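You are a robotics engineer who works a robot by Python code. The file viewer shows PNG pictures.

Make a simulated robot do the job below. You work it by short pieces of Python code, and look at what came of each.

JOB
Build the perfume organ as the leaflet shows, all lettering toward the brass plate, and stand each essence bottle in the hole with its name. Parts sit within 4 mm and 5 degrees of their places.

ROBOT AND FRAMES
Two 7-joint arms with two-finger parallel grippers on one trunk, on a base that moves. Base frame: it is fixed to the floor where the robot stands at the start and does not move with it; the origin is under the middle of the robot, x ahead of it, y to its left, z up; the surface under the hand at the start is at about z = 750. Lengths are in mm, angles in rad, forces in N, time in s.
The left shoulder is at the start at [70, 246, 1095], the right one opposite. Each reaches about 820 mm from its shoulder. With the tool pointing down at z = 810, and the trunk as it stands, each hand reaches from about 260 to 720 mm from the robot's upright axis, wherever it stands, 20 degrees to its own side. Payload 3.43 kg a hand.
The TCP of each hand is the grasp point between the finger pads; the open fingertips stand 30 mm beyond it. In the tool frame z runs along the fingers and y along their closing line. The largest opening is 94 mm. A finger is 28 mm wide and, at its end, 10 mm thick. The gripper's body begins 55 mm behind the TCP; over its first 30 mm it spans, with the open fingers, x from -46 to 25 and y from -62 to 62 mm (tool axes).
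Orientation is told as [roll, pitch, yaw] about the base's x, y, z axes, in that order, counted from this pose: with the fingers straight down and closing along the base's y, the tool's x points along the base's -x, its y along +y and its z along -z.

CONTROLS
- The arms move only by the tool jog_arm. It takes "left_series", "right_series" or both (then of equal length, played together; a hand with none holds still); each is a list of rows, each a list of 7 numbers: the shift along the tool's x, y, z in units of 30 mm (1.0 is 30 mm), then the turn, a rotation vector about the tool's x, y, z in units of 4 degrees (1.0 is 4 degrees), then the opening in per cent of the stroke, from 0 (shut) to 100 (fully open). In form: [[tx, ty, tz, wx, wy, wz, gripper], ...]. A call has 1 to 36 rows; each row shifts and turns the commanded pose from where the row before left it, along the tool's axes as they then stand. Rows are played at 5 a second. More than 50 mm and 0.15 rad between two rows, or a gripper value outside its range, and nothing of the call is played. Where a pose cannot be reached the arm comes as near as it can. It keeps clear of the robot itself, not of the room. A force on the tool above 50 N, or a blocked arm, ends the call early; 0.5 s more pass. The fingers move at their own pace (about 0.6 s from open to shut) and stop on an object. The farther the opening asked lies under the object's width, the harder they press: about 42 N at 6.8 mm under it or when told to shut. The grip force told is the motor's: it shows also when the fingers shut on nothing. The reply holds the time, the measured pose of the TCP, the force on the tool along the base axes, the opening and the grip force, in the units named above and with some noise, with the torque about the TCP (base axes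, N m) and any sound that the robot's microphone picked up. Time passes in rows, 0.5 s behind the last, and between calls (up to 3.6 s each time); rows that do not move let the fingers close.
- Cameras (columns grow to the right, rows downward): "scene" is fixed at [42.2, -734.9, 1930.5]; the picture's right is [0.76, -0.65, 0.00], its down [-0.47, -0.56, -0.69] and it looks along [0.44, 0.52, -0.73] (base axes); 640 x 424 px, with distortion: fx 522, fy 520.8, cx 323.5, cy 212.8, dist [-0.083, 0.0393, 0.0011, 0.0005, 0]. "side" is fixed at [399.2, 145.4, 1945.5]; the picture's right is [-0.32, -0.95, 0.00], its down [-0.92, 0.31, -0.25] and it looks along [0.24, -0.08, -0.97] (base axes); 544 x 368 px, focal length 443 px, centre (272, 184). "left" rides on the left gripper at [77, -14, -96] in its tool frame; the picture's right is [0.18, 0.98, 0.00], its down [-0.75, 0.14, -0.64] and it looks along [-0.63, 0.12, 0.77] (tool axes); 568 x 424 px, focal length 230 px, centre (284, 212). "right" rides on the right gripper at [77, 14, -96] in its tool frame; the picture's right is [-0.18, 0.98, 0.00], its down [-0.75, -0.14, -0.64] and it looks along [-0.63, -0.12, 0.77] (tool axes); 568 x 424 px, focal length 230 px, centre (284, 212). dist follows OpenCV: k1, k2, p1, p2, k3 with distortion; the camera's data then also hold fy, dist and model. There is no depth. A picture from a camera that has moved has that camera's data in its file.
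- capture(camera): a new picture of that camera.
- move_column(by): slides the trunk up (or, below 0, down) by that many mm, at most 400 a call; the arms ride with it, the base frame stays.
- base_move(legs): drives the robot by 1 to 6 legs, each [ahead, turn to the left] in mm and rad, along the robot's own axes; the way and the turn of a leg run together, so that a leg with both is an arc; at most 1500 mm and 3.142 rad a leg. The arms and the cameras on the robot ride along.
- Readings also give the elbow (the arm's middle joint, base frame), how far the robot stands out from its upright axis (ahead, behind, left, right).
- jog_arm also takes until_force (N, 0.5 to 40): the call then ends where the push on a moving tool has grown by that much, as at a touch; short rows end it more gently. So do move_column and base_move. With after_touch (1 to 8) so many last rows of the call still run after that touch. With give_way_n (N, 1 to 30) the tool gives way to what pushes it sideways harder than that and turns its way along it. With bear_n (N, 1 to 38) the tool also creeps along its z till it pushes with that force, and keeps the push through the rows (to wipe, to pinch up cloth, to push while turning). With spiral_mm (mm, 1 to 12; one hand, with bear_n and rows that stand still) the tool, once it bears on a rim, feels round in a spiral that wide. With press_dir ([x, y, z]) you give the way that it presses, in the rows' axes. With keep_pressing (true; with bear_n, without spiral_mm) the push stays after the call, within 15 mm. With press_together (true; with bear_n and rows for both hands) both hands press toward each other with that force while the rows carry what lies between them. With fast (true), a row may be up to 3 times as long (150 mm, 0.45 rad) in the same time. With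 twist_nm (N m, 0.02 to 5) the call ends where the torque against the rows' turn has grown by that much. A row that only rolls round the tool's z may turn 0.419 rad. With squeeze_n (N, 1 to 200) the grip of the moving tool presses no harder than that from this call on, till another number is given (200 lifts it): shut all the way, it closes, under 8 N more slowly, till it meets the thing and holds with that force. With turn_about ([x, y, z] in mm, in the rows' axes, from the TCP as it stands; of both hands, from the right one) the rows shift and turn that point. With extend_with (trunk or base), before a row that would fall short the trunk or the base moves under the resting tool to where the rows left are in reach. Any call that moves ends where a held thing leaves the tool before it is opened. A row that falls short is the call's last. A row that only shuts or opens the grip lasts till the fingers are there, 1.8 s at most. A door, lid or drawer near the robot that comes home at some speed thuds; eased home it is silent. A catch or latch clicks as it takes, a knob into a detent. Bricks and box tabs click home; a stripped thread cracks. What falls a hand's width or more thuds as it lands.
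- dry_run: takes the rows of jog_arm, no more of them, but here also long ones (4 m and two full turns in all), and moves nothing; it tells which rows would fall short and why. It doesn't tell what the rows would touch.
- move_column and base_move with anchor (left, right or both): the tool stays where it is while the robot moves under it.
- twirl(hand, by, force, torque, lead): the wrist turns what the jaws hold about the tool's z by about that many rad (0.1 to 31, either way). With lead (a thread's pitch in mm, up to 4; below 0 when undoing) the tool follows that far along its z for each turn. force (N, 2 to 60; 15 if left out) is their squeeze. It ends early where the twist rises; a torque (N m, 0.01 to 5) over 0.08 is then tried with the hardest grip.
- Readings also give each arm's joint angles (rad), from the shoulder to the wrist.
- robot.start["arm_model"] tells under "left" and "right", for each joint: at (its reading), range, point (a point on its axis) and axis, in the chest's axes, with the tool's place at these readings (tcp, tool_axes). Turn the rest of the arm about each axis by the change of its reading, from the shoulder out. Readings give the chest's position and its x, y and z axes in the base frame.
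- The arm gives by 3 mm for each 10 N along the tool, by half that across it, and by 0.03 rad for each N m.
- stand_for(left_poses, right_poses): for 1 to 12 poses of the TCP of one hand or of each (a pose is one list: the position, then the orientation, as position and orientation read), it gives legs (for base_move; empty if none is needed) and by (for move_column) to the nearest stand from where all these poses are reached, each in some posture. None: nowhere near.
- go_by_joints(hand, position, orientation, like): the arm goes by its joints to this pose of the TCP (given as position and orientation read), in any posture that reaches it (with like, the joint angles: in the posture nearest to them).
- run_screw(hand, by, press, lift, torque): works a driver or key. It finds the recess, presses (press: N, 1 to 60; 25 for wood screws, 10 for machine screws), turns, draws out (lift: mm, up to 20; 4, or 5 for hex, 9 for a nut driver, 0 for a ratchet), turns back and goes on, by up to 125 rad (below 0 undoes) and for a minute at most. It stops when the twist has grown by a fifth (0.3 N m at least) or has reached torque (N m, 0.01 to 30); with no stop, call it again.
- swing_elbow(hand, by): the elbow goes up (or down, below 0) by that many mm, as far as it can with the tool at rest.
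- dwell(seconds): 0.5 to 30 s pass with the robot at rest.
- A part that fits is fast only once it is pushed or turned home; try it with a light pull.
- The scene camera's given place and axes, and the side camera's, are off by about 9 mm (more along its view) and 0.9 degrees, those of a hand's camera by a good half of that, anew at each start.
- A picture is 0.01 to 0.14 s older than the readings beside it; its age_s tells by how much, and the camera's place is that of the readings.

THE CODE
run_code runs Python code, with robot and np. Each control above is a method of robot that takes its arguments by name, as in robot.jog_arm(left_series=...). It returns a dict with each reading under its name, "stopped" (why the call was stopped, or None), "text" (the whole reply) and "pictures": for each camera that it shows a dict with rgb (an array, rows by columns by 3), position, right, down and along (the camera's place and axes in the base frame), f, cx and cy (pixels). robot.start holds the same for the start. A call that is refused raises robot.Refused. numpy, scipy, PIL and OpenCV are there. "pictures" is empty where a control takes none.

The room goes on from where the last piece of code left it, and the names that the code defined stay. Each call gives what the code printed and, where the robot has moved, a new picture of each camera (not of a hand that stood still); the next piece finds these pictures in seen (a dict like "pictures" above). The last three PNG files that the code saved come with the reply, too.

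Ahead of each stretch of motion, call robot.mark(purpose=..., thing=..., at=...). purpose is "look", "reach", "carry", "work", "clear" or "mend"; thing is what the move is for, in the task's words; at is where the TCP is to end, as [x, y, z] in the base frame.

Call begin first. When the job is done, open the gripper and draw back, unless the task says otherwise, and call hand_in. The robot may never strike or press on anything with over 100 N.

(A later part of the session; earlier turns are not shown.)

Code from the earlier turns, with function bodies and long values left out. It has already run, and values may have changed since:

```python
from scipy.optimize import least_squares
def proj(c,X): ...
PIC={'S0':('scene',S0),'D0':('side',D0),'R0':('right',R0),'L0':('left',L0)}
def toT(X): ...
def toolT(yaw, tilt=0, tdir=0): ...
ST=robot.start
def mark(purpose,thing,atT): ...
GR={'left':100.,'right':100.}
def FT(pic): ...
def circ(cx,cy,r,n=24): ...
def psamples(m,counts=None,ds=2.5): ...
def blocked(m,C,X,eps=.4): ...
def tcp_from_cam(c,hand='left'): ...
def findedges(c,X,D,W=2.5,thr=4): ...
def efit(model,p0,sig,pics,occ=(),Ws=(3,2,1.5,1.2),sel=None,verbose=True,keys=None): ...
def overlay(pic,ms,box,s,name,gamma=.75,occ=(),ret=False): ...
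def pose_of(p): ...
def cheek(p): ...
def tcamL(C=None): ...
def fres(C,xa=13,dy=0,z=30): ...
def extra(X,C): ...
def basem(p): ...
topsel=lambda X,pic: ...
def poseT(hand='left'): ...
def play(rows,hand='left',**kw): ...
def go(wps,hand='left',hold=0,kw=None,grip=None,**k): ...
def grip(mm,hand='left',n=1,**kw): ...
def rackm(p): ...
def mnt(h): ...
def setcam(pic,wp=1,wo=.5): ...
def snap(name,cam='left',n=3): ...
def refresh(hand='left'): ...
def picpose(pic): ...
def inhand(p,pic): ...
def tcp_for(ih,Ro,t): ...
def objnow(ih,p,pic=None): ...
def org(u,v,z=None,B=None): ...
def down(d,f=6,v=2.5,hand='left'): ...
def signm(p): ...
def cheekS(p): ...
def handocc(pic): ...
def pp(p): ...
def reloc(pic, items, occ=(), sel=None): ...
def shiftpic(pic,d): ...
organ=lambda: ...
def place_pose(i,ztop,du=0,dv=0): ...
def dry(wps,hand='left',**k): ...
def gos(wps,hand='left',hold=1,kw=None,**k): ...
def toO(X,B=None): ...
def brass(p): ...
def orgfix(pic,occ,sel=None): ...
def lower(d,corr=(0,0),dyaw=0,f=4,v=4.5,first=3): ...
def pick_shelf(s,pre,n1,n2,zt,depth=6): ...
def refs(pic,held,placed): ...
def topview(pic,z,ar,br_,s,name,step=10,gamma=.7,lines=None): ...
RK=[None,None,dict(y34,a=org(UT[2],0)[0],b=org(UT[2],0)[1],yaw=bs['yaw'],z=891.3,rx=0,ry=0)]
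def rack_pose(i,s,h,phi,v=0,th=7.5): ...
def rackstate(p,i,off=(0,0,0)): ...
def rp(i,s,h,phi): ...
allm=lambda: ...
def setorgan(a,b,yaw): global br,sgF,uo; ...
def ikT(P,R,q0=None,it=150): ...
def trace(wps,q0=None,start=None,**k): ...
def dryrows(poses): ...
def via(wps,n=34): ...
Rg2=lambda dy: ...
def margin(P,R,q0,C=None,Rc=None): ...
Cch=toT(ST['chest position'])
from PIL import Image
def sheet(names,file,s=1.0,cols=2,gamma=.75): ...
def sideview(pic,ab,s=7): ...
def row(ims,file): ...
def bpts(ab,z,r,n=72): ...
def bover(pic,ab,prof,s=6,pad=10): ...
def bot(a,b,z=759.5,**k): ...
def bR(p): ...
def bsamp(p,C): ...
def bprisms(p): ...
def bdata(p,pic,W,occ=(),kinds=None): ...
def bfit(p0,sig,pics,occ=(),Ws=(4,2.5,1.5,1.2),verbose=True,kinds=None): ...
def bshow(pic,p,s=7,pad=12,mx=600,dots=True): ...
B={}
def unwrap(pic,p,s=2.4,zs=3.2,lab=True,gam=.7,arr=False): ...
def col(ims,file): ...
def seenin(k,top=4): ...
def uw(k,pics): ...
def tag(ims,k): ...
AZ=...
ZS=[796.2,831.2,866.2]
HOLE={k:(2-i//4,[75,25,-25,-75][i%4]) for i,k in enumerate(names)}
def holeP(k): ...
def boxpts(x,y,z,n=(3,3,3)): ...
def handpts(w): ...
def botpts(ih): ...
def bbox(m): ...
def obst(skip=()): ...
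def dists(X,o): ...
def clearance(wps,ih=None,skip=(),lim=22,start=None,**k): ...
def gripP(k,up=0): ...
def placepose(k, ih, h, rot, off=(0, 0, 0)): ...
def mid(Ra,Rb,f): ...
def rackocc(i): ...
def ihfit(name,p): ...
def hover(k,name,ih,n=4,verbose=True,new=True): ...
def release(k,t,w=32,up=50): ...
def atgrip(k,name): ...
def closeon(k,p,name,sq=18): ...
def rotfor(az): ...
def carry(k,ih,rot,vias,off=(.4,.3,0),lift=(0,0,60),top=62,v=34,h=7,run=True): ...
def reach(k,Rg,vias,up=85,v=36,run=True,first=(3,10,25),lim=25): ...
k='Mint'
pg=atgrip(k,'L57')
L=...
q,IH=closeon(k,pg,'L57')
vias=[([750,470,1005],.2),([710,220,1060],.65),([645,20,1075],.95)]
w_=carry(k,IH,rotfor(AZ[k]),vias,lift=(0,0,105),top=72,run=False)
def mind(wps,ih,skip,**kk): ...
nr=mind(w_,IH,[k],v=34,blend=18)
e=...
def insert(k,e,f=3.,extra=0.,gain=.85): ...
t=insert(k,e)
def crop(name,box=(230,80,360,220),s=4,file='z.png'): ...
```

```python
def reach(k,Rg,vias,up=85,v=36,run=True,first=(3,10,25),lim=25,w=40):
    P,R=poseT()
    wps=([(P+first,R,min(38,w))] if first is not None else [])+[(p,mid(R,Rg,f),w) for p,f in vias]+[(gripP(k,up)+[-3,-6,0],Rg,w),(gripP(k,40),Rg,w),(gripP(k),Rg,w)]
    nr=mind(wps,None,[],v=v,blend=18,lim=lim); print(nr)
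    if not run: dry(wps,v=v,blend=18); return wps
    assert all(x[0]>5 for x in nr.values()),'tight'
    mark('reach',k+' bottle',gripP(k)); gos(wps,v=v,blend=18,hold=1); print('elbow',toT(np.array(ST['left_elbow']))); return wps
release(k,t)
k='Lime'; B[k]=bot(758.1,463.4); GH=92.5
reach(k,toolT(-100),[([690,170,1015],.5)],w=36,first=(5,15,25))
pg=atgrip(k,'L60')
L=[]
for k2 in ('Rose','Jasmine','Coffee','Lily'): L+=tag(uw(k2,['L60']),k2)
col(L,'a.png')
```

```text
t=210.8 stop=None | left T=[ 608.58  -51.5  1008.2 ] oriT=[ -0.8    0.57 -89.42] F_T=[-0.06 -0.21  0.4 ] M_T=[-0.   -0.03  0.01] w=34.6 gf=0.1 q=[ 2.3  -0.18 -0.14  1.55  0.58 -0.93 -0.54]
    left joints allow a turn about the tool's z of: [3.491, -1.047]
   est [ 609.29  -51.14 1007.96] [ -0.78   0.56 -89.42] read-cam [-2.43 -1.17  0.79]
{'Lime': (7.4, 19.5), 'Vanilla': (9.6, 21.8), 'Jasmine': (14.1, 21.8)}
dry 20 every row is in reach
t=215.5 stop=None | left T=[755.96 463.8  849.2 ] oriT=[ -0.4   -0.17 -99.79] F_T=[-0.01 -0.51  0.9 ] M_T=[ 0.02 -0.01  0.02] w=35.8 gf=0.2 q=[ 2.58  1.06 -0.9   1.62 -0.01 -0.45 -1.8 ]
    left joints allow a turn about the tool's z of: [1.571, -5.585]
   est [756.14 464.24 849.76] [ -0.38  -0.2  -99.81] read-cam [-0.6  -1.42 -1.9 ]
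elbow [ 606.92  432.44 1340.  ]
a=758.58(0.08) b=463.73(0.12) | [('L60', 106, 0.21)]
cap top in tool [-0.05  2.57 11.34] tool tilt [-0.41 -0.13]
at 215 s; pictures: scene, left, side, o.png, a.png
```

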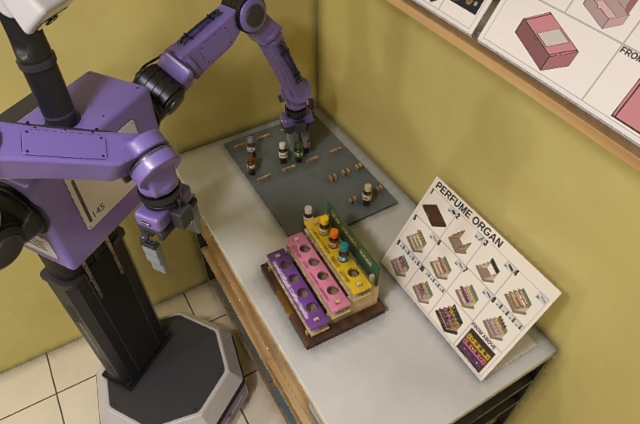

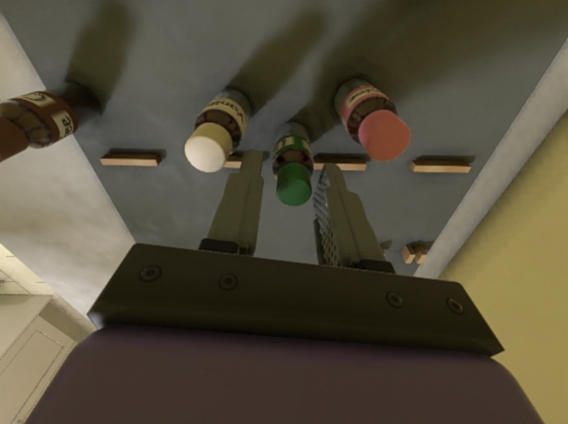

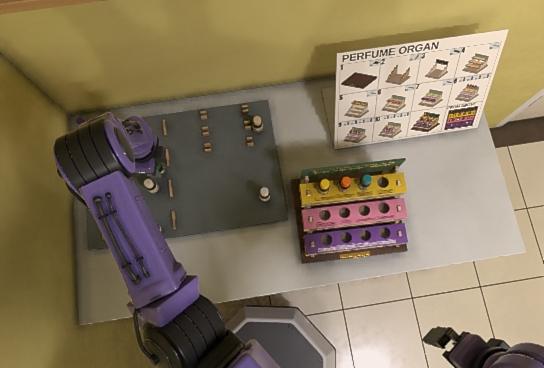

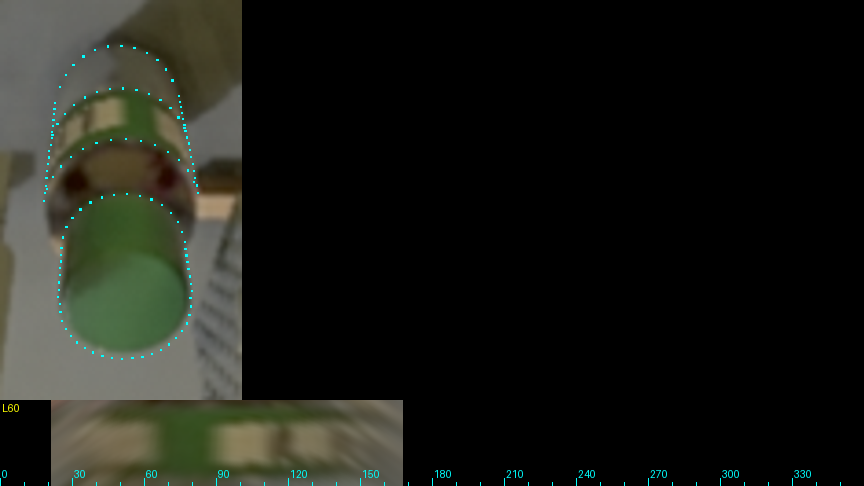

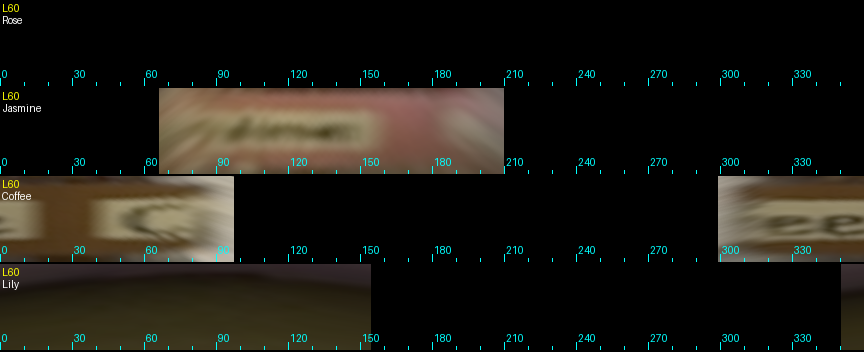

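```python
def docarry(k,name,vias,lift=(0,0,60),top=72,off=(-1,1,0),rot=None,h=8):
    rot=rotfor(AZ[k]) if rot is None else rot
    import io,contextlib
    with contextlib.redirect_stdout(io.StringIO()): w_=carry(k,IH,rot,vias,lift=lift,top=top,off=off,h=h,run=False)
    nr=mind(w_,IH,[k],v=34,blend=18); own='rack%d'%HOLE[k][0]
    assert all(v[0]>(10 if n!=own else 5) for n,v in nr.items()),nr
    carry(k,IH,rot,vias,lift=lift,top=top,off=off,h=h)
    e,pb,hh=hover(k,name,IH); print(e); return e
q,IH=closeon(k,pg,'L60'); AZ[k]=167.5; AZ['Coffee']=118
e=docarry(k,'L61',[([735,370,990],.2),([700,170,1055],.6),([640,-30,1075],.95)],lift=(0,0,80))
```

```text
t=216.9 stop=None | left T=[758.54 463.53 849.5 ] oriT=[ -0.4   -0.17 -99.79] F_T=[-0.26 -0.25  0.5 ] M_T=[ 0.02  0.   -0.01] w=19.8 gf=15.7 q=[ 2.58  1.06 -0.89  1.61 -0.01 -0.46 -1.79]
    left joints allow a turn about the tool's z of: [1.571, -5.585]
   est [758.58 463.92 849.67] [ -0.42  -0.2  -99.75] read-cam [-0.15 -1.25 -0.59]
a=759.40(0.25) b=464.01(0.18) rx=-0.08(0.22) ry=-1.45(0.33) | [('L60g', 66, 0.19)]
in hand: bottom [ 0.54  1.45 90.16] axis [-0.37 -1.86] cap top [ 0.03 -1.12 11.3 ]
hover [607.65 -99.67 989.96] [ -1.86  -0.37 -89.34]
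rows 25 near: {'rack2': (8.0, 25.0), 'Vanilla': (15.2, 0.0), 'Jasmine': (16.1, 0.0), 'ten2-1': (19.3, 25.0), 'Mint': (19.8, 23.0), 'sign': (20.6, 23.2)}
dry 25 every row is in reach
t=222.4 stop=None | left T=[ 604.3  -101.23  989.  ] oriT=[ -1.55  -0.17 -89.48] F_T=[-0.51  0.62 -0.4 ] M_T=[-0.01  0.02  0.  ] w=19.8 gf=15.3 q=[ 2.15 -0.22 -0.15  1.33  0.62 -1.02 -0.46]
    left joints allow a turn about the tool's z of: [3.491, -1.396]
   est [ 604.67 -100.94  989.06] [ -1.51  -0.19 -89.51] read-cam [-1.28 -0.93 -0.22]
a=603.57(0.22) b=-100.66(0.25) rx=-0.44(0.30) ry=-0.04(0.31) | [('L61', 70, 0.4)]
a=603.29(0.11) b=-25.36(0.21) yaw=-1.97(0.12) | [('L61', 93, 0.18)]
bottle-pred [-0.17  0.05  0.  ] tilt -0.44 -0.04 | hole-known [-0.38  0.2   0.  ] [0.09 0.72 0.  ] | BOTTOM-HOLE [-3.22 -0.13  7.09] local [-4.01 -0.37]
[-3.62 -0.25  7.09]
at 222 s; pictures: scene, left, side, o.png
```

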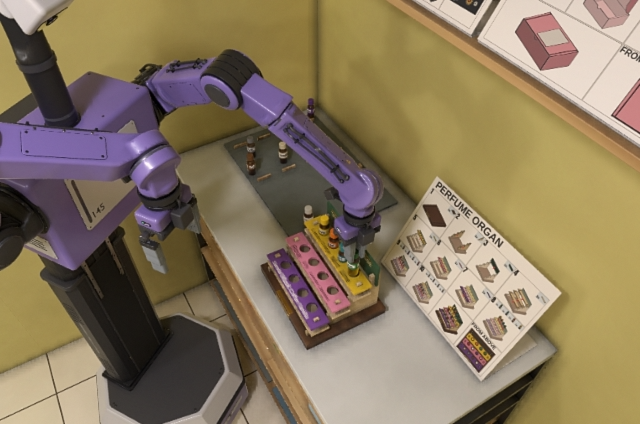

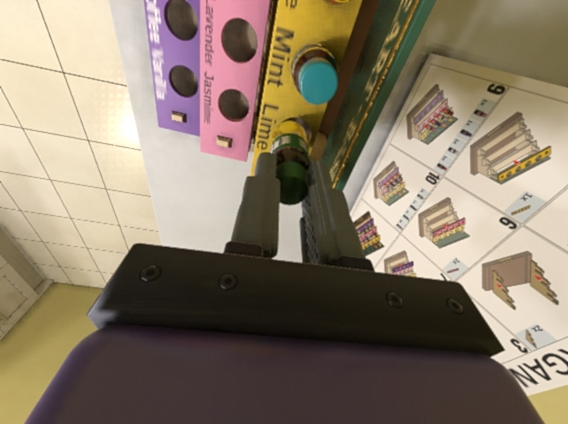

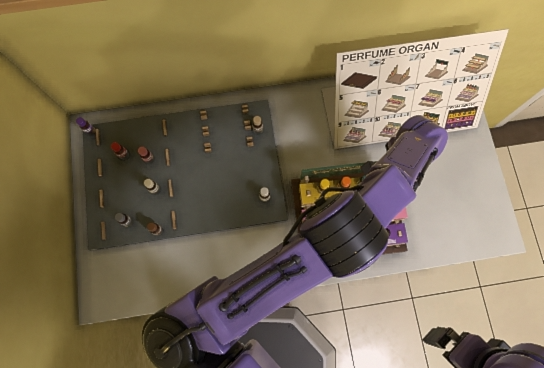

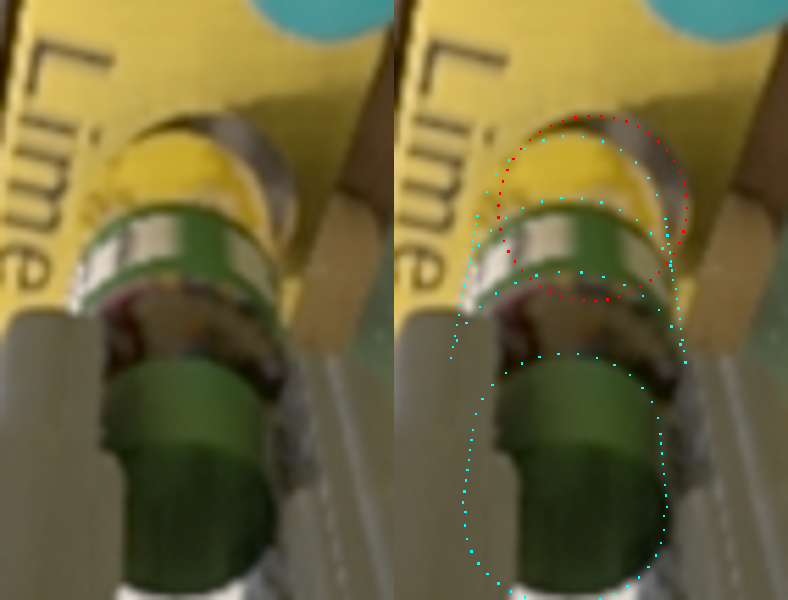

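```python
t=insert(k,e,gain=.92)
crop('L62')
```

```text
t=224.9 stop=stopped in row 8 (left hand): the force on the tool changed by as much as was asked; the commanded pose now lies on the row's line, as far along as the tool got | left T=[ 608.4  -100.93  958.4 ] oriT=[ -1.55  -0.06 -89.54] F_T=[0.18 0.74 0.8 ] M_T=[ 0.02 -0.04  0.  ] w=19.8 gf=15.2 q=[ 2.07 -0.2  -0.15  1.29  0.61 -0.97 -0.47]
    left joints allow a turn about the tool's z of: [3.316, -1.745] / stopped in row 8 (left hand): the force on the tool changed by as much as was asked; the commanded pose now lies on the row's line, as far along as the tool got
   est [ 608.58 -100.77  958.43] [ -1.52  -0.13 -89.54] read-cam [-0.65 -0.43 -0.21]
foot above shelf 2.07 moved [  3.91   0.17 -30.62] asked [3.33 0.23]
at 225 s; pictures: scene, left, side, z.png
```

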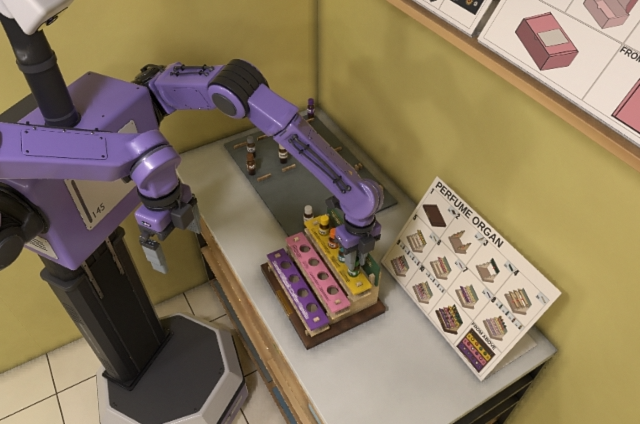

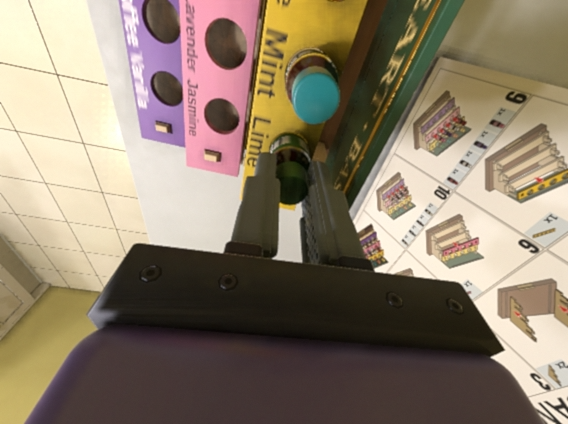

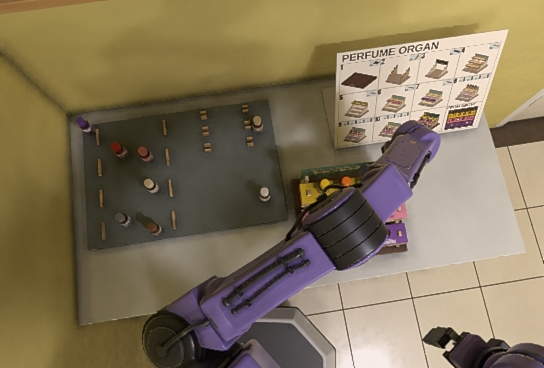

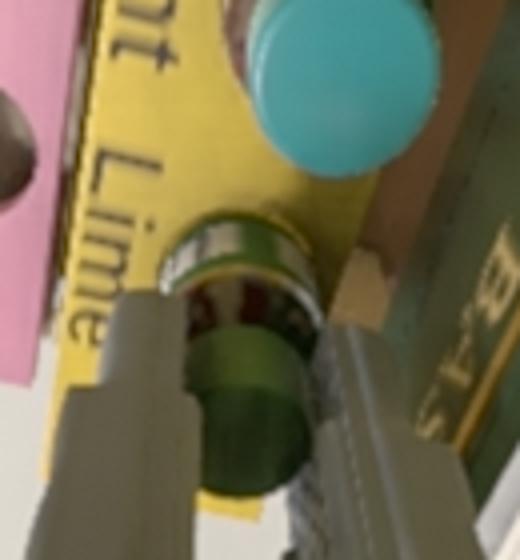

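```python
def ihfit(name,p):
    # the cap lies between the pads, so its middle and its axis are near the tool's x-z plane
    P,R=picpose(name); q=dict(p,z=759.5); p0=dict(q)
    ks=['a','b','rx','ry']
    for W in(3,2,1.5,1.2):
        c,i,e,n,w,_=bdata(q,name,W)
        def res(x):
            s=dict(q);s.update(zip(ks,x)); ax=R.T@bR(s)[:,2]; cp=R.T@(np.array([s['a'],s['b'],s['z']])-P)+ax*70
            return np.r_[((proj(c,bsamp(s,c['position'])[0][i])-e)*n).sum(1)*w/.5]
        def full(x):
            s=dict(q);s.update(zip(ks,x)); ax=R.T@bR(s)[:,2]; cp=R.T@(np.array([s['a'],s['b'],s['z']])-P)+ax*70; r=res(x)
            r=np.sign(r)*np.sqrt(np.log1p(r*r)); tl=np.degrees(bR(s)[:2,2])@(R[:2,0]/np.linalg.norm(R[:2,0]))
            return np.r_[r,(cp[1]-.2)/.15,(np.degrees(ax[1])+.3)/.2,tl/.25]
        q.update(zip(ks,least_squares(full,[q[k_] for k_ in ks]).x))
    ih=(R.T@bR(q),R.T@(np.array([q['a'],q['b'],q['z']])-P)); print('in hand: bottom',ih[1].round(2),'axis',np.degrees(ih[0][:2,2]).round(2),'cap top',(ih[1]+ih[0][:,2]*q['H']).round(2)); return q,ih
ihfit('L60g',pg)
release(k,t)
k='Rose'
reach(k,toolT(-85),[([720,200,1015],.5)],first=(5,15,25))
pg=atgrip(k,'L63')
```

```text
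in hand: bottom [ 0.59  0.91 90.16] axis [-0.2  -0.46] cap top [ 0.31  0.28 11.26]
t=226.5 stop=None | left T=[ 607.59  -99.75 1006.4 ] oriT=[ -1.43  -0.17 -89.54] F_T=[-0.44 -0.38 -0.7 ] M_T=[-0.    0.01 -0.01] w=34.7 gf=0.0 q=[ 2.19 -0.2  -0.14  1.33  0.61 -1.05 -0.44]
    left joints allow a turn about the tool's z of: [3.491, -1.396]
   est [ 608.14  -99.67 1006.68] [ -1.45  -0.21 -89.56] read-cam [-1.75 -0.22 -0.98]
{'Rose': (8.8, 25.0)}
dry 25 every row is in reach
t=232.1 stop=None | left T=[823.22 565.89 851.3 ] oriT=[ -0.11  -0.11 -84.55] F_T=[-0.9  -0.05  0.  ] M_T=[0. 0. 0.] w=39.6 gf=0.1 q=[ 2.51  1.29 -0.9   1.1   0.18 -0.81 -1.67]
    left joints allow a turn about the tool's z of: [1.396, -5.061]
   est [823.61 566.01 851.55] [ -0.12  -0.05 -84.49] read-cam [-1.36 -0.51 -0.76]
elbow [ 606.32  469.77 1279.5 ]
a=825.41(0.09) b=564.77(0.12) | [('L63', 105, 0.27)]
cap top in tool [-1.4   1.7  13.15] tool tilt [-0.11 -0.06]
at 232 s; pictures: scene, left, side, o.png
```

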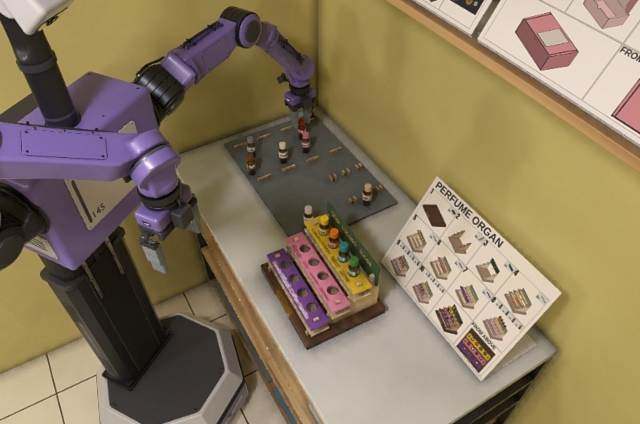

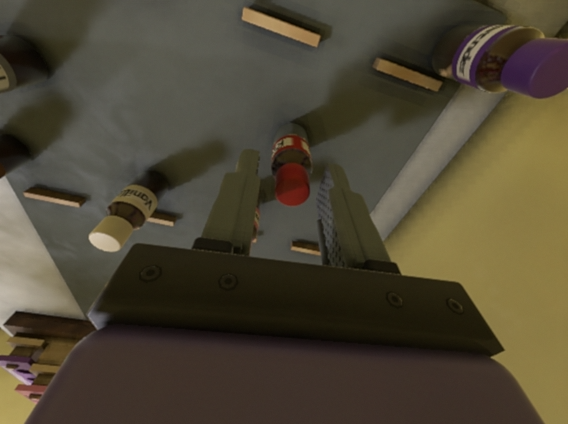

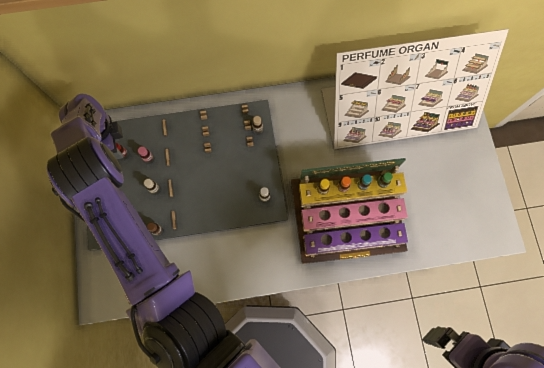

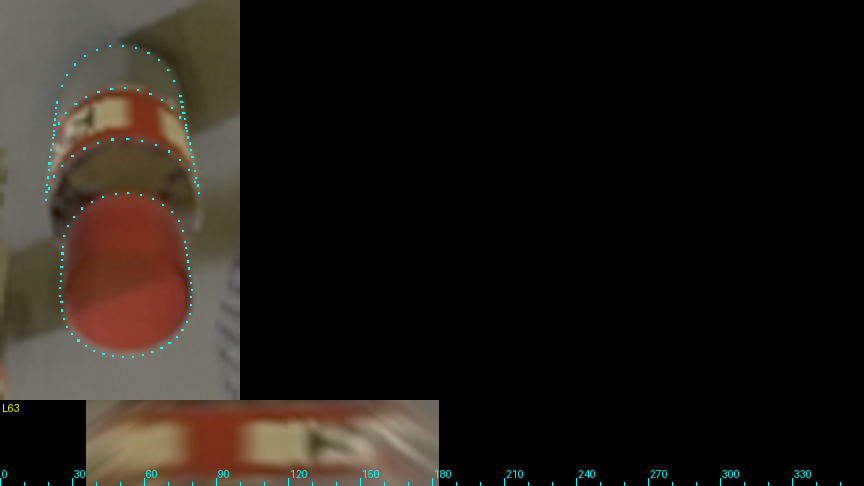

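```python
q,IH=closeon(k,pg,'L63'); AZ[k]=180
pv=bfit(B['Lavender'],dict(a=2,b=2),['L63']); bfit(B['Lavender'],dict(a=2,b=2),['L57']); B['Lavender']=bfit(B['Lavender'],dict(a=2,b=2),['L63','L57','L50','D7','S15'])
vias=[([770,450,1000],.2),([650,220,1015],.6),([575,110,1015],.95)]
carry(k,IH,rotfor(AZ[k]),vias,lift=(0,0,105),top=45,run=False)
col(tag(uw('Lavender',['L63','L57','L50']),'Lavender'),'a.png')
```

```text
t=233.7 stop=None | left T=[824.89 565.06 851.6 ] oriT=[ -0.23  -0.11 -84.55] F_T=[-0.2  -0.03  0.1 ] M_T=[-0.   -0.03 -0.01] w=19.8 gf=15.6 q=[ 2.5   1.3  -0.88  1.09  0.17 -0.82 -1.66]
    left joints allow a turn about the tool's z of: [1.396, -5.061]
   est [825.16 565.47 851.83] [ -0.19  -0.16 -84.49] read-cam [-1.08 -1.32 -0.84]
in hand: bottom [-0.88  0.76 92.33] axis [-0.08 -0.46] cap top [-0.99  0.13 13.43]
a=912.02(0.07) b=653.66(0.05) | [('L63', 95, 0.19)]
a=912.14(0.16) b=653.82(0.09) | [('L57', 109, 0.26)]
a=912.01(0.06) b=653.67(0.04) | [('L63', 95, 0.19), ('L57', 109, 0.3), ('L50', 83, 0.56), ('D7', 87, 0.07), ('S15', 72, 0.05)]
hover [554.88  52.66 956.13] [ -0.46  -0.08 -86.59]
rows 24 near: {'rack1': (7.0, 24.0), 'rack2': (10.9, 22.8), 'ten11': (17.4, 24.5)}
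dry 24 every row is in reach
at 234 s; pictures: scene, left, side, a.png
```

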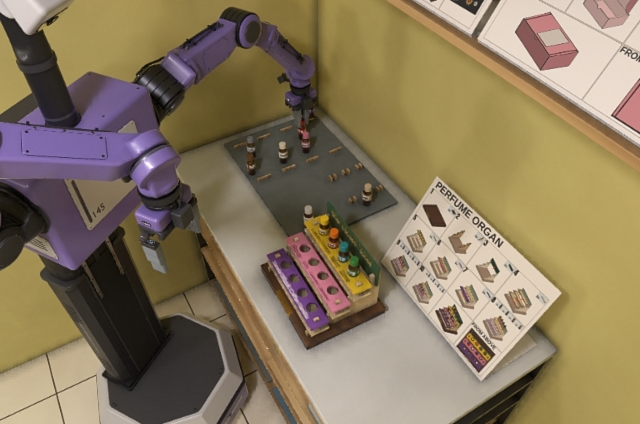

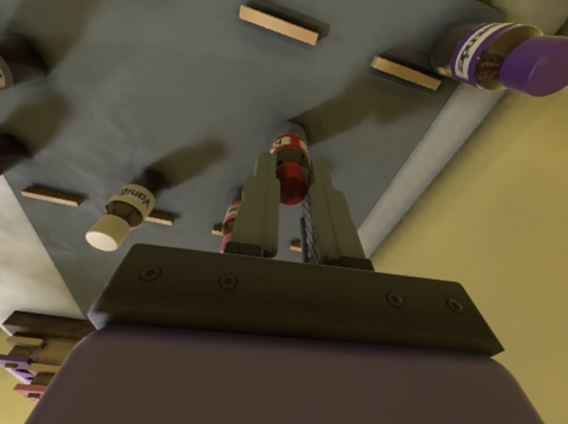

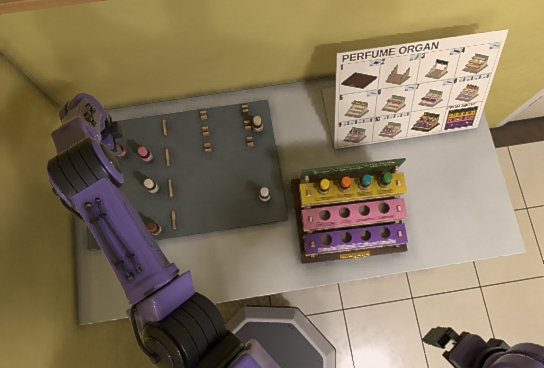

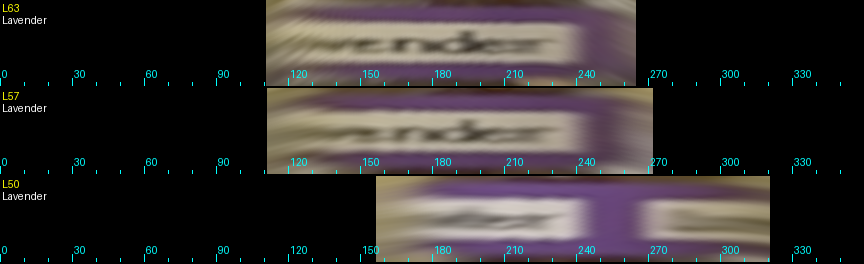

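```python
AZ['Lavender']=164.5
e=docarry(k,'L64',vias,lift=(0,0,105),top=52,off=(0,.3,0))
```

```text
hover [554.48  52.66 957.13] [ -0.46  -0.08 -86.59]
rows 24 near: {'rack1': (8.0, 24.0), 'rack2': (11.5, 22.8), 'ten11': (17.7, 25.2)}
dry 24 every row is in reach
t=239.0 stop=None | left T=[551.77  52.32 956.5 ] oriT=[ -0.69   0.29 -86.84] F_T=[ 0.18 -0.48 -1.  ] M_T=[ 0.    0.   -0.05] w=19.8 gf=15.9 q=[ 2.42 -0.18 -0.1   2.04  0.65 -0.51 -0.85]
    left joints allow a turn about the tool's z of: [3.665, -0.698]
   est [552.03  52.32 956.66] [ -0.62   0.25 -86.84] read-cam [-0.98  0.06 -0.59]
a=551.81(0.18) b=51.77(0.20) rx=0.22(0.21) ry=0.25(0.25) | [('L64', 68, 0.19)]
a=545.75(0.21) b=-23.39(0.07) yaw=-2.30(0.13) | [('L64', 105, 0.15)]
bottle-pred [-0.   -0.05  0.  ] tilt 0.22 0.25 | hole-known [ 0.27 -0.05  0.  ] [ 0.49 -0.21  0.  ] | BOTTOM-HOLE [-3.02  0.47  7.52] local [-3.32  0.76]
[-3.17  0.61  7.52]
at 239 s; pictures: scene, left, side, o.png
```

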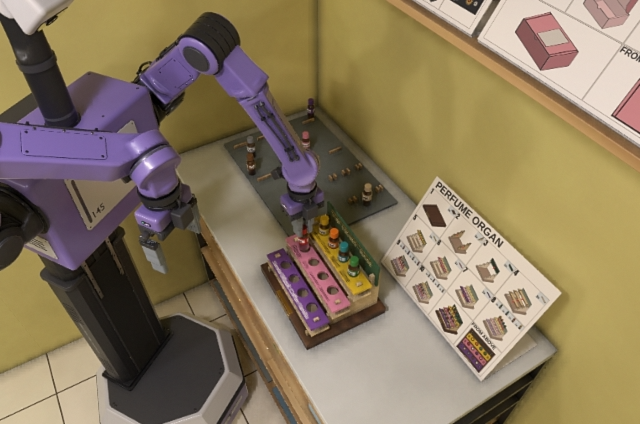

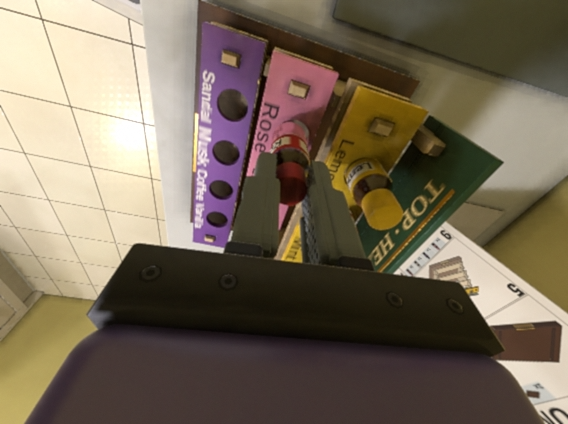

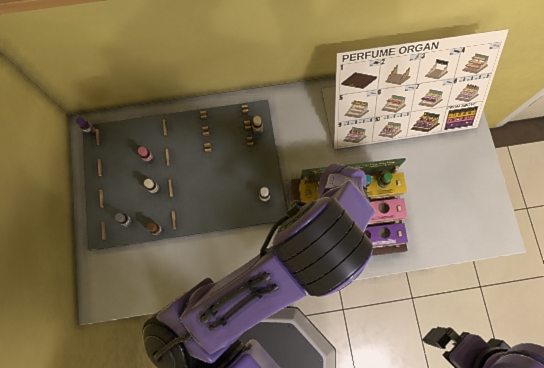

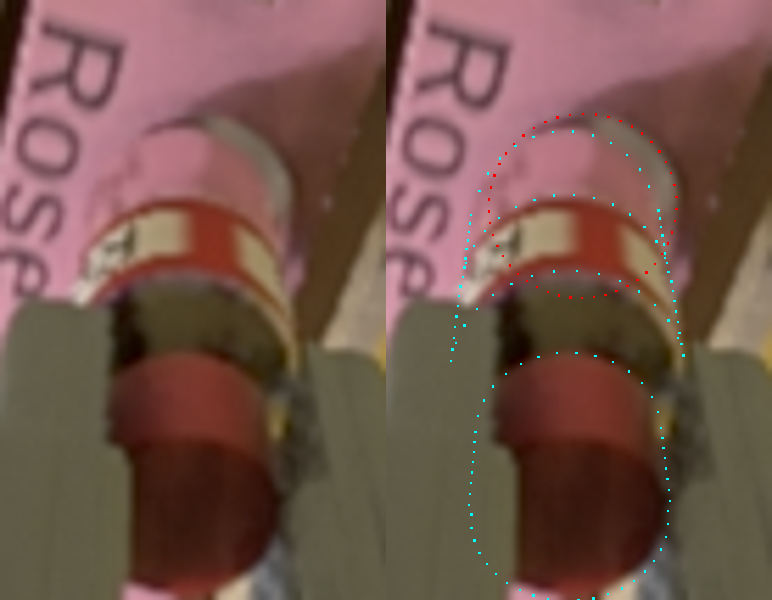

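```python
t=insert(k,e,gain=.9)
crop('L65')
```

```text
t=241.5 stop=stopped in row 8 (left hand): the force on the tool changed by as much as was asked; the commanded pose now lies on the row's line, as far along as the tool got | left T=[553.58  51.81 923.9 ] oriT=[ -0.69   0.17 -86.84] F_T=[ 0.13 -0.79  0.5 ] M_T=[-0.05 -0.04 -0.02] w=19.8 gf=15.7 q=[ 2.31 -0.15 -0.1   1.99  0.64 -0.43 -0.89]
    left joints allow a turn about the tool's z of: [3.665, -1.047] / stopped in row 8 (left hand): the force on the tool changed by as much as was asked; the commanded pose now lies on the row's line, as far along as the tool got
   est [553.9   51.89 923.63] [ -0.6    0.13 -86.83] read-cam [-1.23 -0.18  0.84]
foot above shelf 0.09 moved [  1.87  -0.43 -33.03] asked [ 2.85 -0.55]
at 242 s; pictures: scene, left, side, z.png
```

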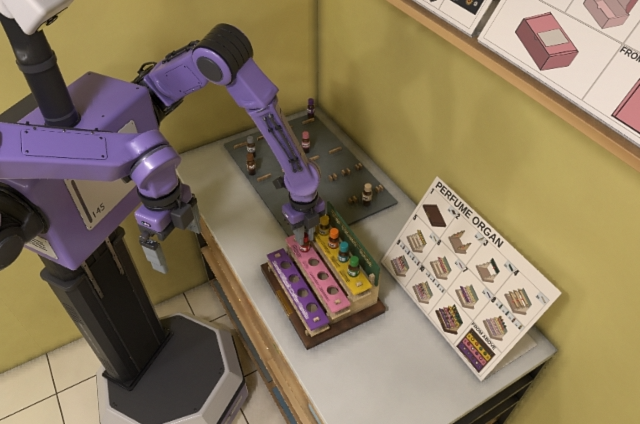

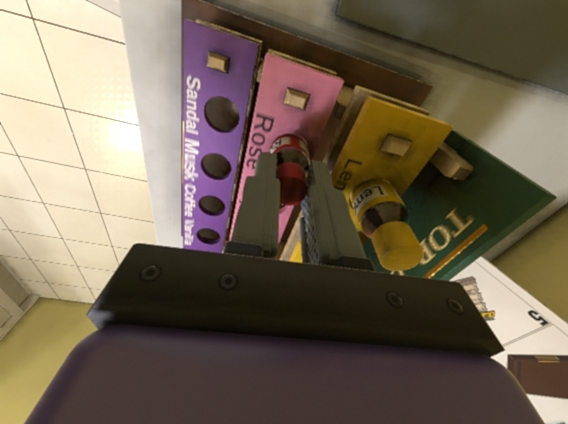

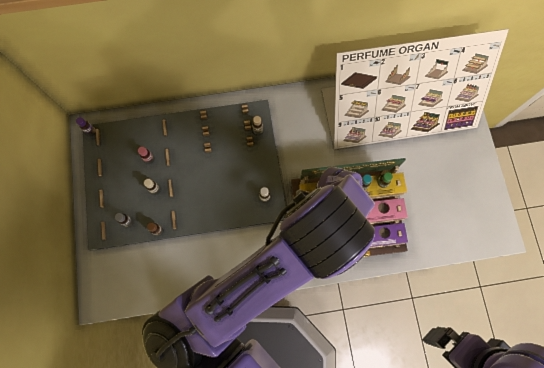

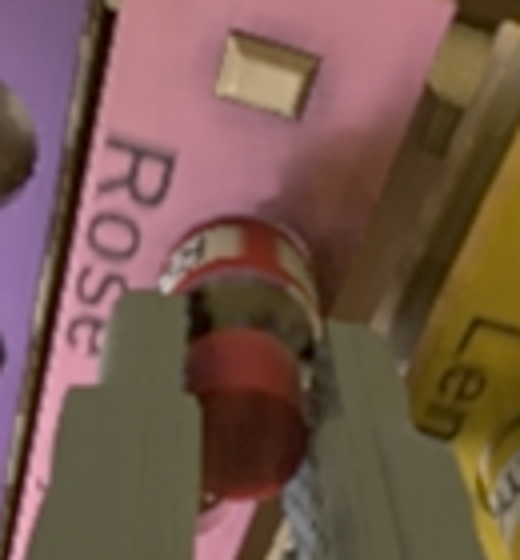

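```python
release(k,t,w=29,up=45)
k='Lily'
w_=reach(k,toolT(-56),[([585,150,975],.5)],first=(0,25,12),up=70,run=False,v=30)
w_=reach(k,toolT(-56),[([585,150,975],.5)],first=(0,25,12),up=70,v=30)
pg=atgrip(k,'L66')
```

```text
t=243.3 stop=None | left T=[554.71  52.92 969.3 ] oriT=[ -0.69   0.17 -86.84] F_T=[ 0.97 -0.34  0.  ] M_T=[0.04 0.02 0.  ] w=31.8 gf=0.0 q=[ 2.46 -0.18 -0.11  2.05  0.63 -0.54 -0.82]
    left joints allow a turn about the tool's z of: [3.665, -0.524]
   est [555.16  52.84 969.1 ] [ -0.62   0.08 -86.83] read-cam [-1.62  0.4   0.53]
{'Lily': (8.8, 10.2), 'Lemon': (17.2, 1.8)}
dry 11 every row is in reach
{'Lily': (8.8, 10.2), 'Lemon': (17.2, 1.8)}
dry 11 every row is in reach
t=246.0 stop=None | left T=[642.62 190.3  853.6 ] oriT=[  0.06  -0.17 -56.25] F_T=[-0.61 -0.   -1.4 ] M_T=[-0.01 -0.    0.  ] w=40.0 gf=0.1 q=[ 2.14  0.32 -0.3   1.97  0.64 -0.18 -0.97]
    left joints allow a turn about the tool's z of: [3.84, -4.363]
   est [642.87 190.53 853.37] [  0.12  -0.22 -56.22] read-cam [-0.98 -0.81  0.7 ]
elbow [ 561.55  207.58 1368.6 ]
a=643.13(0.08) b=190.79(0.08) | [('L66', 119, 0.25)]
cap top in tool [ 0.13  0.32 14.97] tool tilt [ 0.22 -0.12]
at 246 s; pictures: scene, left, side, o.png
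```

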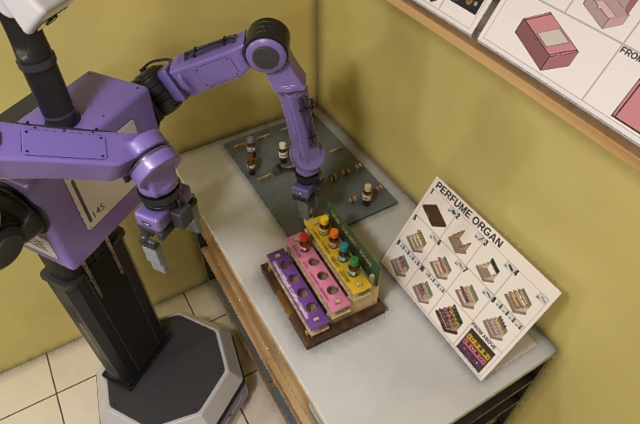

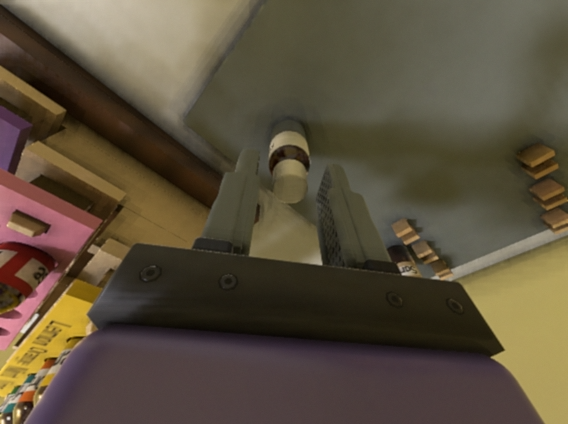

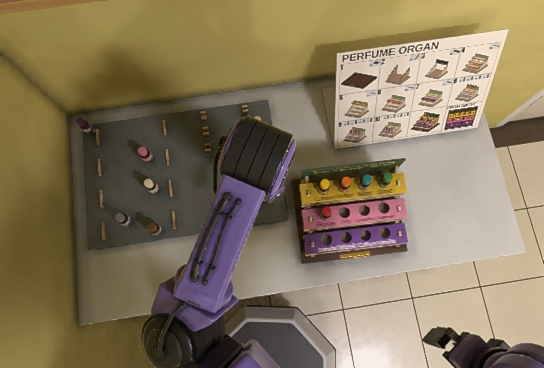

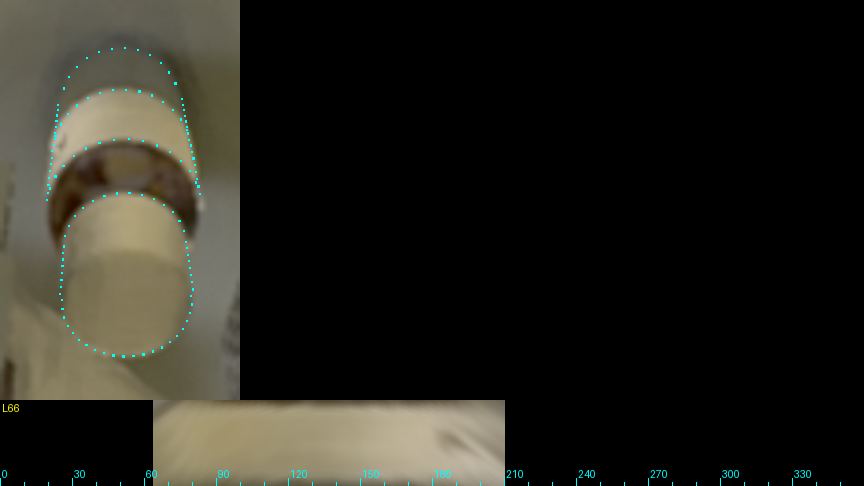

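```python
q,IH=closeon(k,pg,'L66'); AZ[k]=210.5
vias=[([600,150,1015],.4),([553,65,1035],.9)]
w_=carry(k,IH,rotfor(AZ[k]),vias,lift=(0,0,100),top=66,off=(0,.3,0),run=False)
e=docarry(k,'L67',vias,lift=(0,0,100),top=66,off=(0,.3,0))
```

```text
t=247.4 stop=None | left T=[642.31 189.74 853.8 ] oriT=[  0.06  -0.17 -56.25] F_T=[-0.54 -0.4   0.3 ] M_T=[-0.04 -0.01  0.01] w=19.9 gf=16.2 q=[ 2.14  0.32 -0.3   1.97  0.64 -0.18 -0.97]
    left joints allow a turn about the tool's z of: [3.84, -4.363]
   est [642.56 189.97 853.54] [  0.12  -0.23 -56.22] read-cam [-1.   -0.78  0.77]
in hand: bottom [ 0.67  0.79 94.04] axis [-0.41 -0.39] cap top [ 0.11  0.26 15.14]
hover [552.59   1.68 957.85] [ -0.39  -0.41 -88.81]
rows 15 near: {'rack1': (7.0, 15.0), 'rack2': (12.2, 16.8), 'Rose': (17.4, 12.8)}
dry 15 every row is in reach
hover [552.59   1.68 958.85] [ -0.39  -0.41 -88.81]
rows 15 near: {'rack1': (8.0, 15.0), 'rack2': (12.2, 16.8), 'Rose': (17.7, 12.8)}
dry 15 every row is in reach
t=250.9 stop=None | left T=[553.55   0.98 957.4 ] oriT=[ -0.23  -0.34 -88.62] F_T=[ 0.36  0.26 -0.3 ] M_T=[0.   0.   0.04] w=19.9 gf=15.5 q=[ 2.36 -0.18 -0.04  1.87  0.5  -0.59 -0.64]
    left joints allow a turn about the tool's z of: [3.665, -0.698]
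   est [553.96   1.54 957.54] [ -0.21  -0.25 -88.54] read-cam [-1.5  -2.06 -0.35]
a=554.36(0.16) b=2.16(0.22) rx=0.49(0.23) ry=-0.07(0.24) | [('L67', 72, 0.2)]
a=546.20(0.10) b=-23.85(0.22) yaw=-2.18(0.10) | [('L67', 89, 0.17)]
bottle-pred [-0.04  0.34  0.  ] tilt 0.49 -0.07 | hole-known [ 0.49 -0.49  0.  ] [ 1.04 -0.65  0.  ] | BOTTOM-HOLE [1.13 1.26 6.7 ] local [0.11 1.12]
[0.62 1.19 6.7 ]
at 251 s; pictures: scene, left, side, o.png
```

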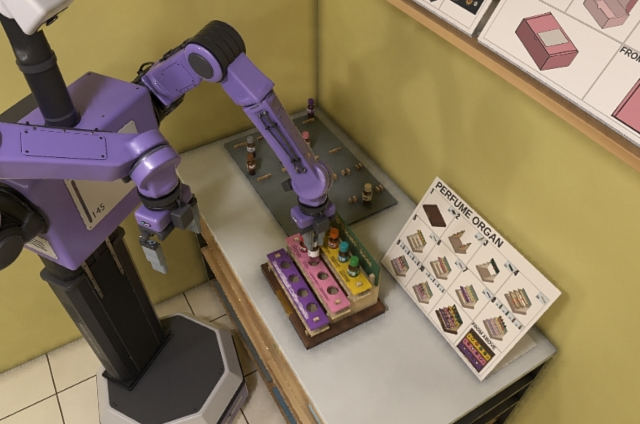

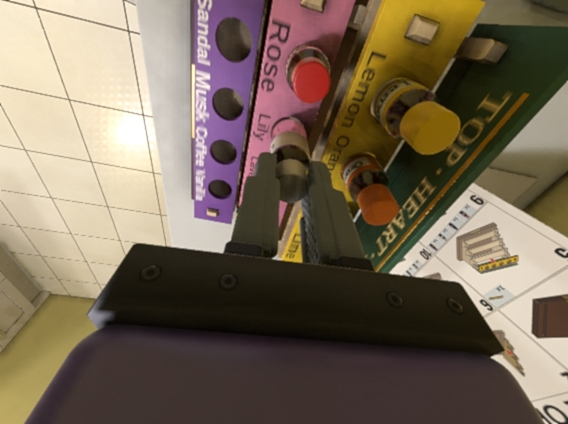

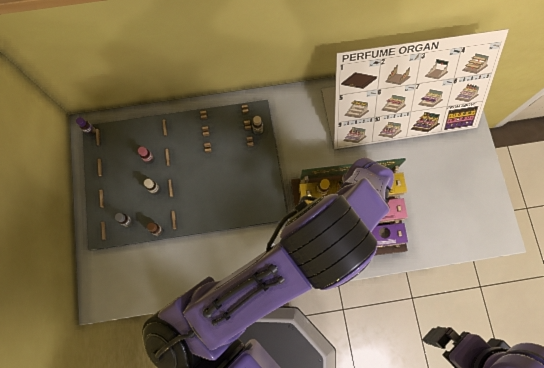

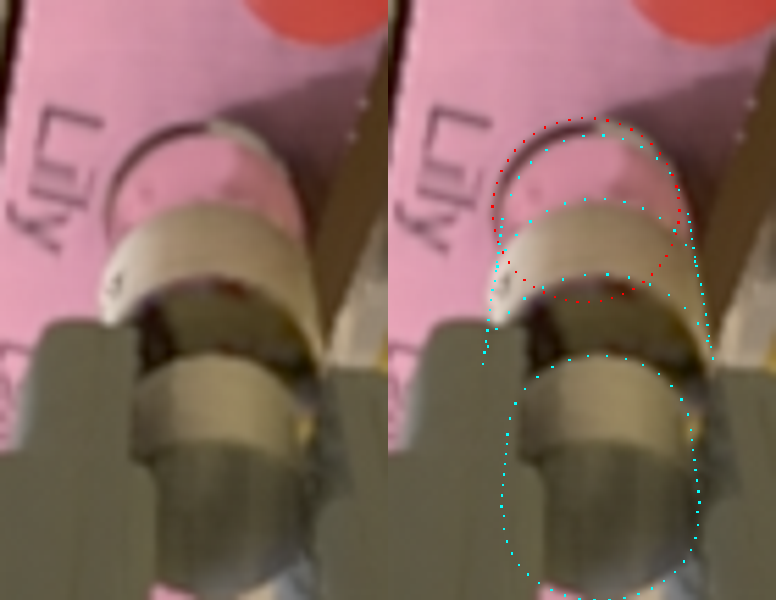

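```python
t=insert(k,e,gain=.9)
crop('L68')
# options for Lavender: tool leaning away from the corner, closing line level
kk='Lavender'; cp=np.array([B[kk]['a'],B[kk]['b'],759.5+71])
O=obst(['Lavender'])
qs=np.array(PIC['L63'][1]['q'])
for yaw,tilt,td in ((30,20,30),(30,30,30),(20,30,20),(45,30,45),(0,30,0),(0,20,0),(-150,20,30),(-150,30,30),(-135,25,45),(-180,25,0),(-90,20,90),(-90,30,90)):
    R=toolT(yaw,tilt,td); P=cp-R[:,2]*21; X=handpts(40)@R.T+P
    m=[margin(P,R,np.r_[qs[:6],np.clip(qs[6]+np.radians(yaw+85),-2.9,2.9)],Cch+[0,0,dz])[0] for dz in(0,-100)]
    print(yaw,tilt,td,P.round(),m,{n:round(float(dists(X,O[n]))) for n in('wallB','wallL','Jasmine')})
```

```text
t=253.1 stop=None | left T=[551.51  -0.18 924.3 ] oriT=[ -0.34  -0.23 -88.62] F_T=[0.84 0.45 0.1 ] M_T=[ 0.01  0.   -0.02] w=19.9 gf=15.2 q=[ 2.26 -0.18 -0.04  1.83  0.49 -0.52 -0.65]
    left joints allow a turn about the tool's z of: [3.665, -0.873]
   est [552.02   0.46 924.12] [ -0.28  -0.2  -88.56] read-cam [-1.88 -2.2   0.63]
foot above shelf -1.13 moved [ -1.93  -1.08 -33.42] asked [-0.56 -1.07]
30 20 30 [906. 650. 850.] [0.611, 0.912] {'wallB': 31, 'wallL': 14, 'Jasmine': 68}
30 30 30 [903. 648. 849.] [0.886, 1.134] {'wallB': 40, 'wallL': 22, 'Jasmine': 51}
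20 30 20 [902. 650. 849.] [0.877, 1.082] {'wallB': 44, 'wallL': 19, 'Jasmine': 65}
45 30 45 [905. 646. 849.] [0.84, 1.097] {'wallB': 35, 'wallL': 29, 'Jasmine': 52}
0 30 0 [902. 654. 849.] [0.755, 1.017] {'wallB': 53, 'wallL': 16, 'Jasmine': 109}
0 20 0 [905. 654. 850.] [0.462, 0.827] {'wallB': 53, 'wallL': 16, 'Jasmine': 114}
-150 20 30 [906. 650. 850.] [0.559, 0.121] {'wallB': 4, 'wallL': 0, 'Jasmine': 111}
-150 30 30 [903. 648. 849.] [0.332, 0.082] {'wallB': 23, 'wallL': 5, 'Jasmine': 98}
-135 25 45 [906. 647. 850.] [0.726, 0.437] {'wallB': 16, 'wallL': 0, 'Jasmine': 113}
-180 25 0 [903. 654. 850.] [-0.18, -0.599] {'wallB': 19, 'wallL': 16, 'Jasmine': 114}
-90 20 90 [912. 646. 850.] [None, 0.358] {'wallB': 22, 'wallL': 2, 'Jasmine': 109}
-90 30 90 [912. 643. 849.] [None, 0.542] {'wallB': 22, 'wallL': 24, 'Jasmine': 98}
at 253 s; pictures: scene, left, side, z.png
```

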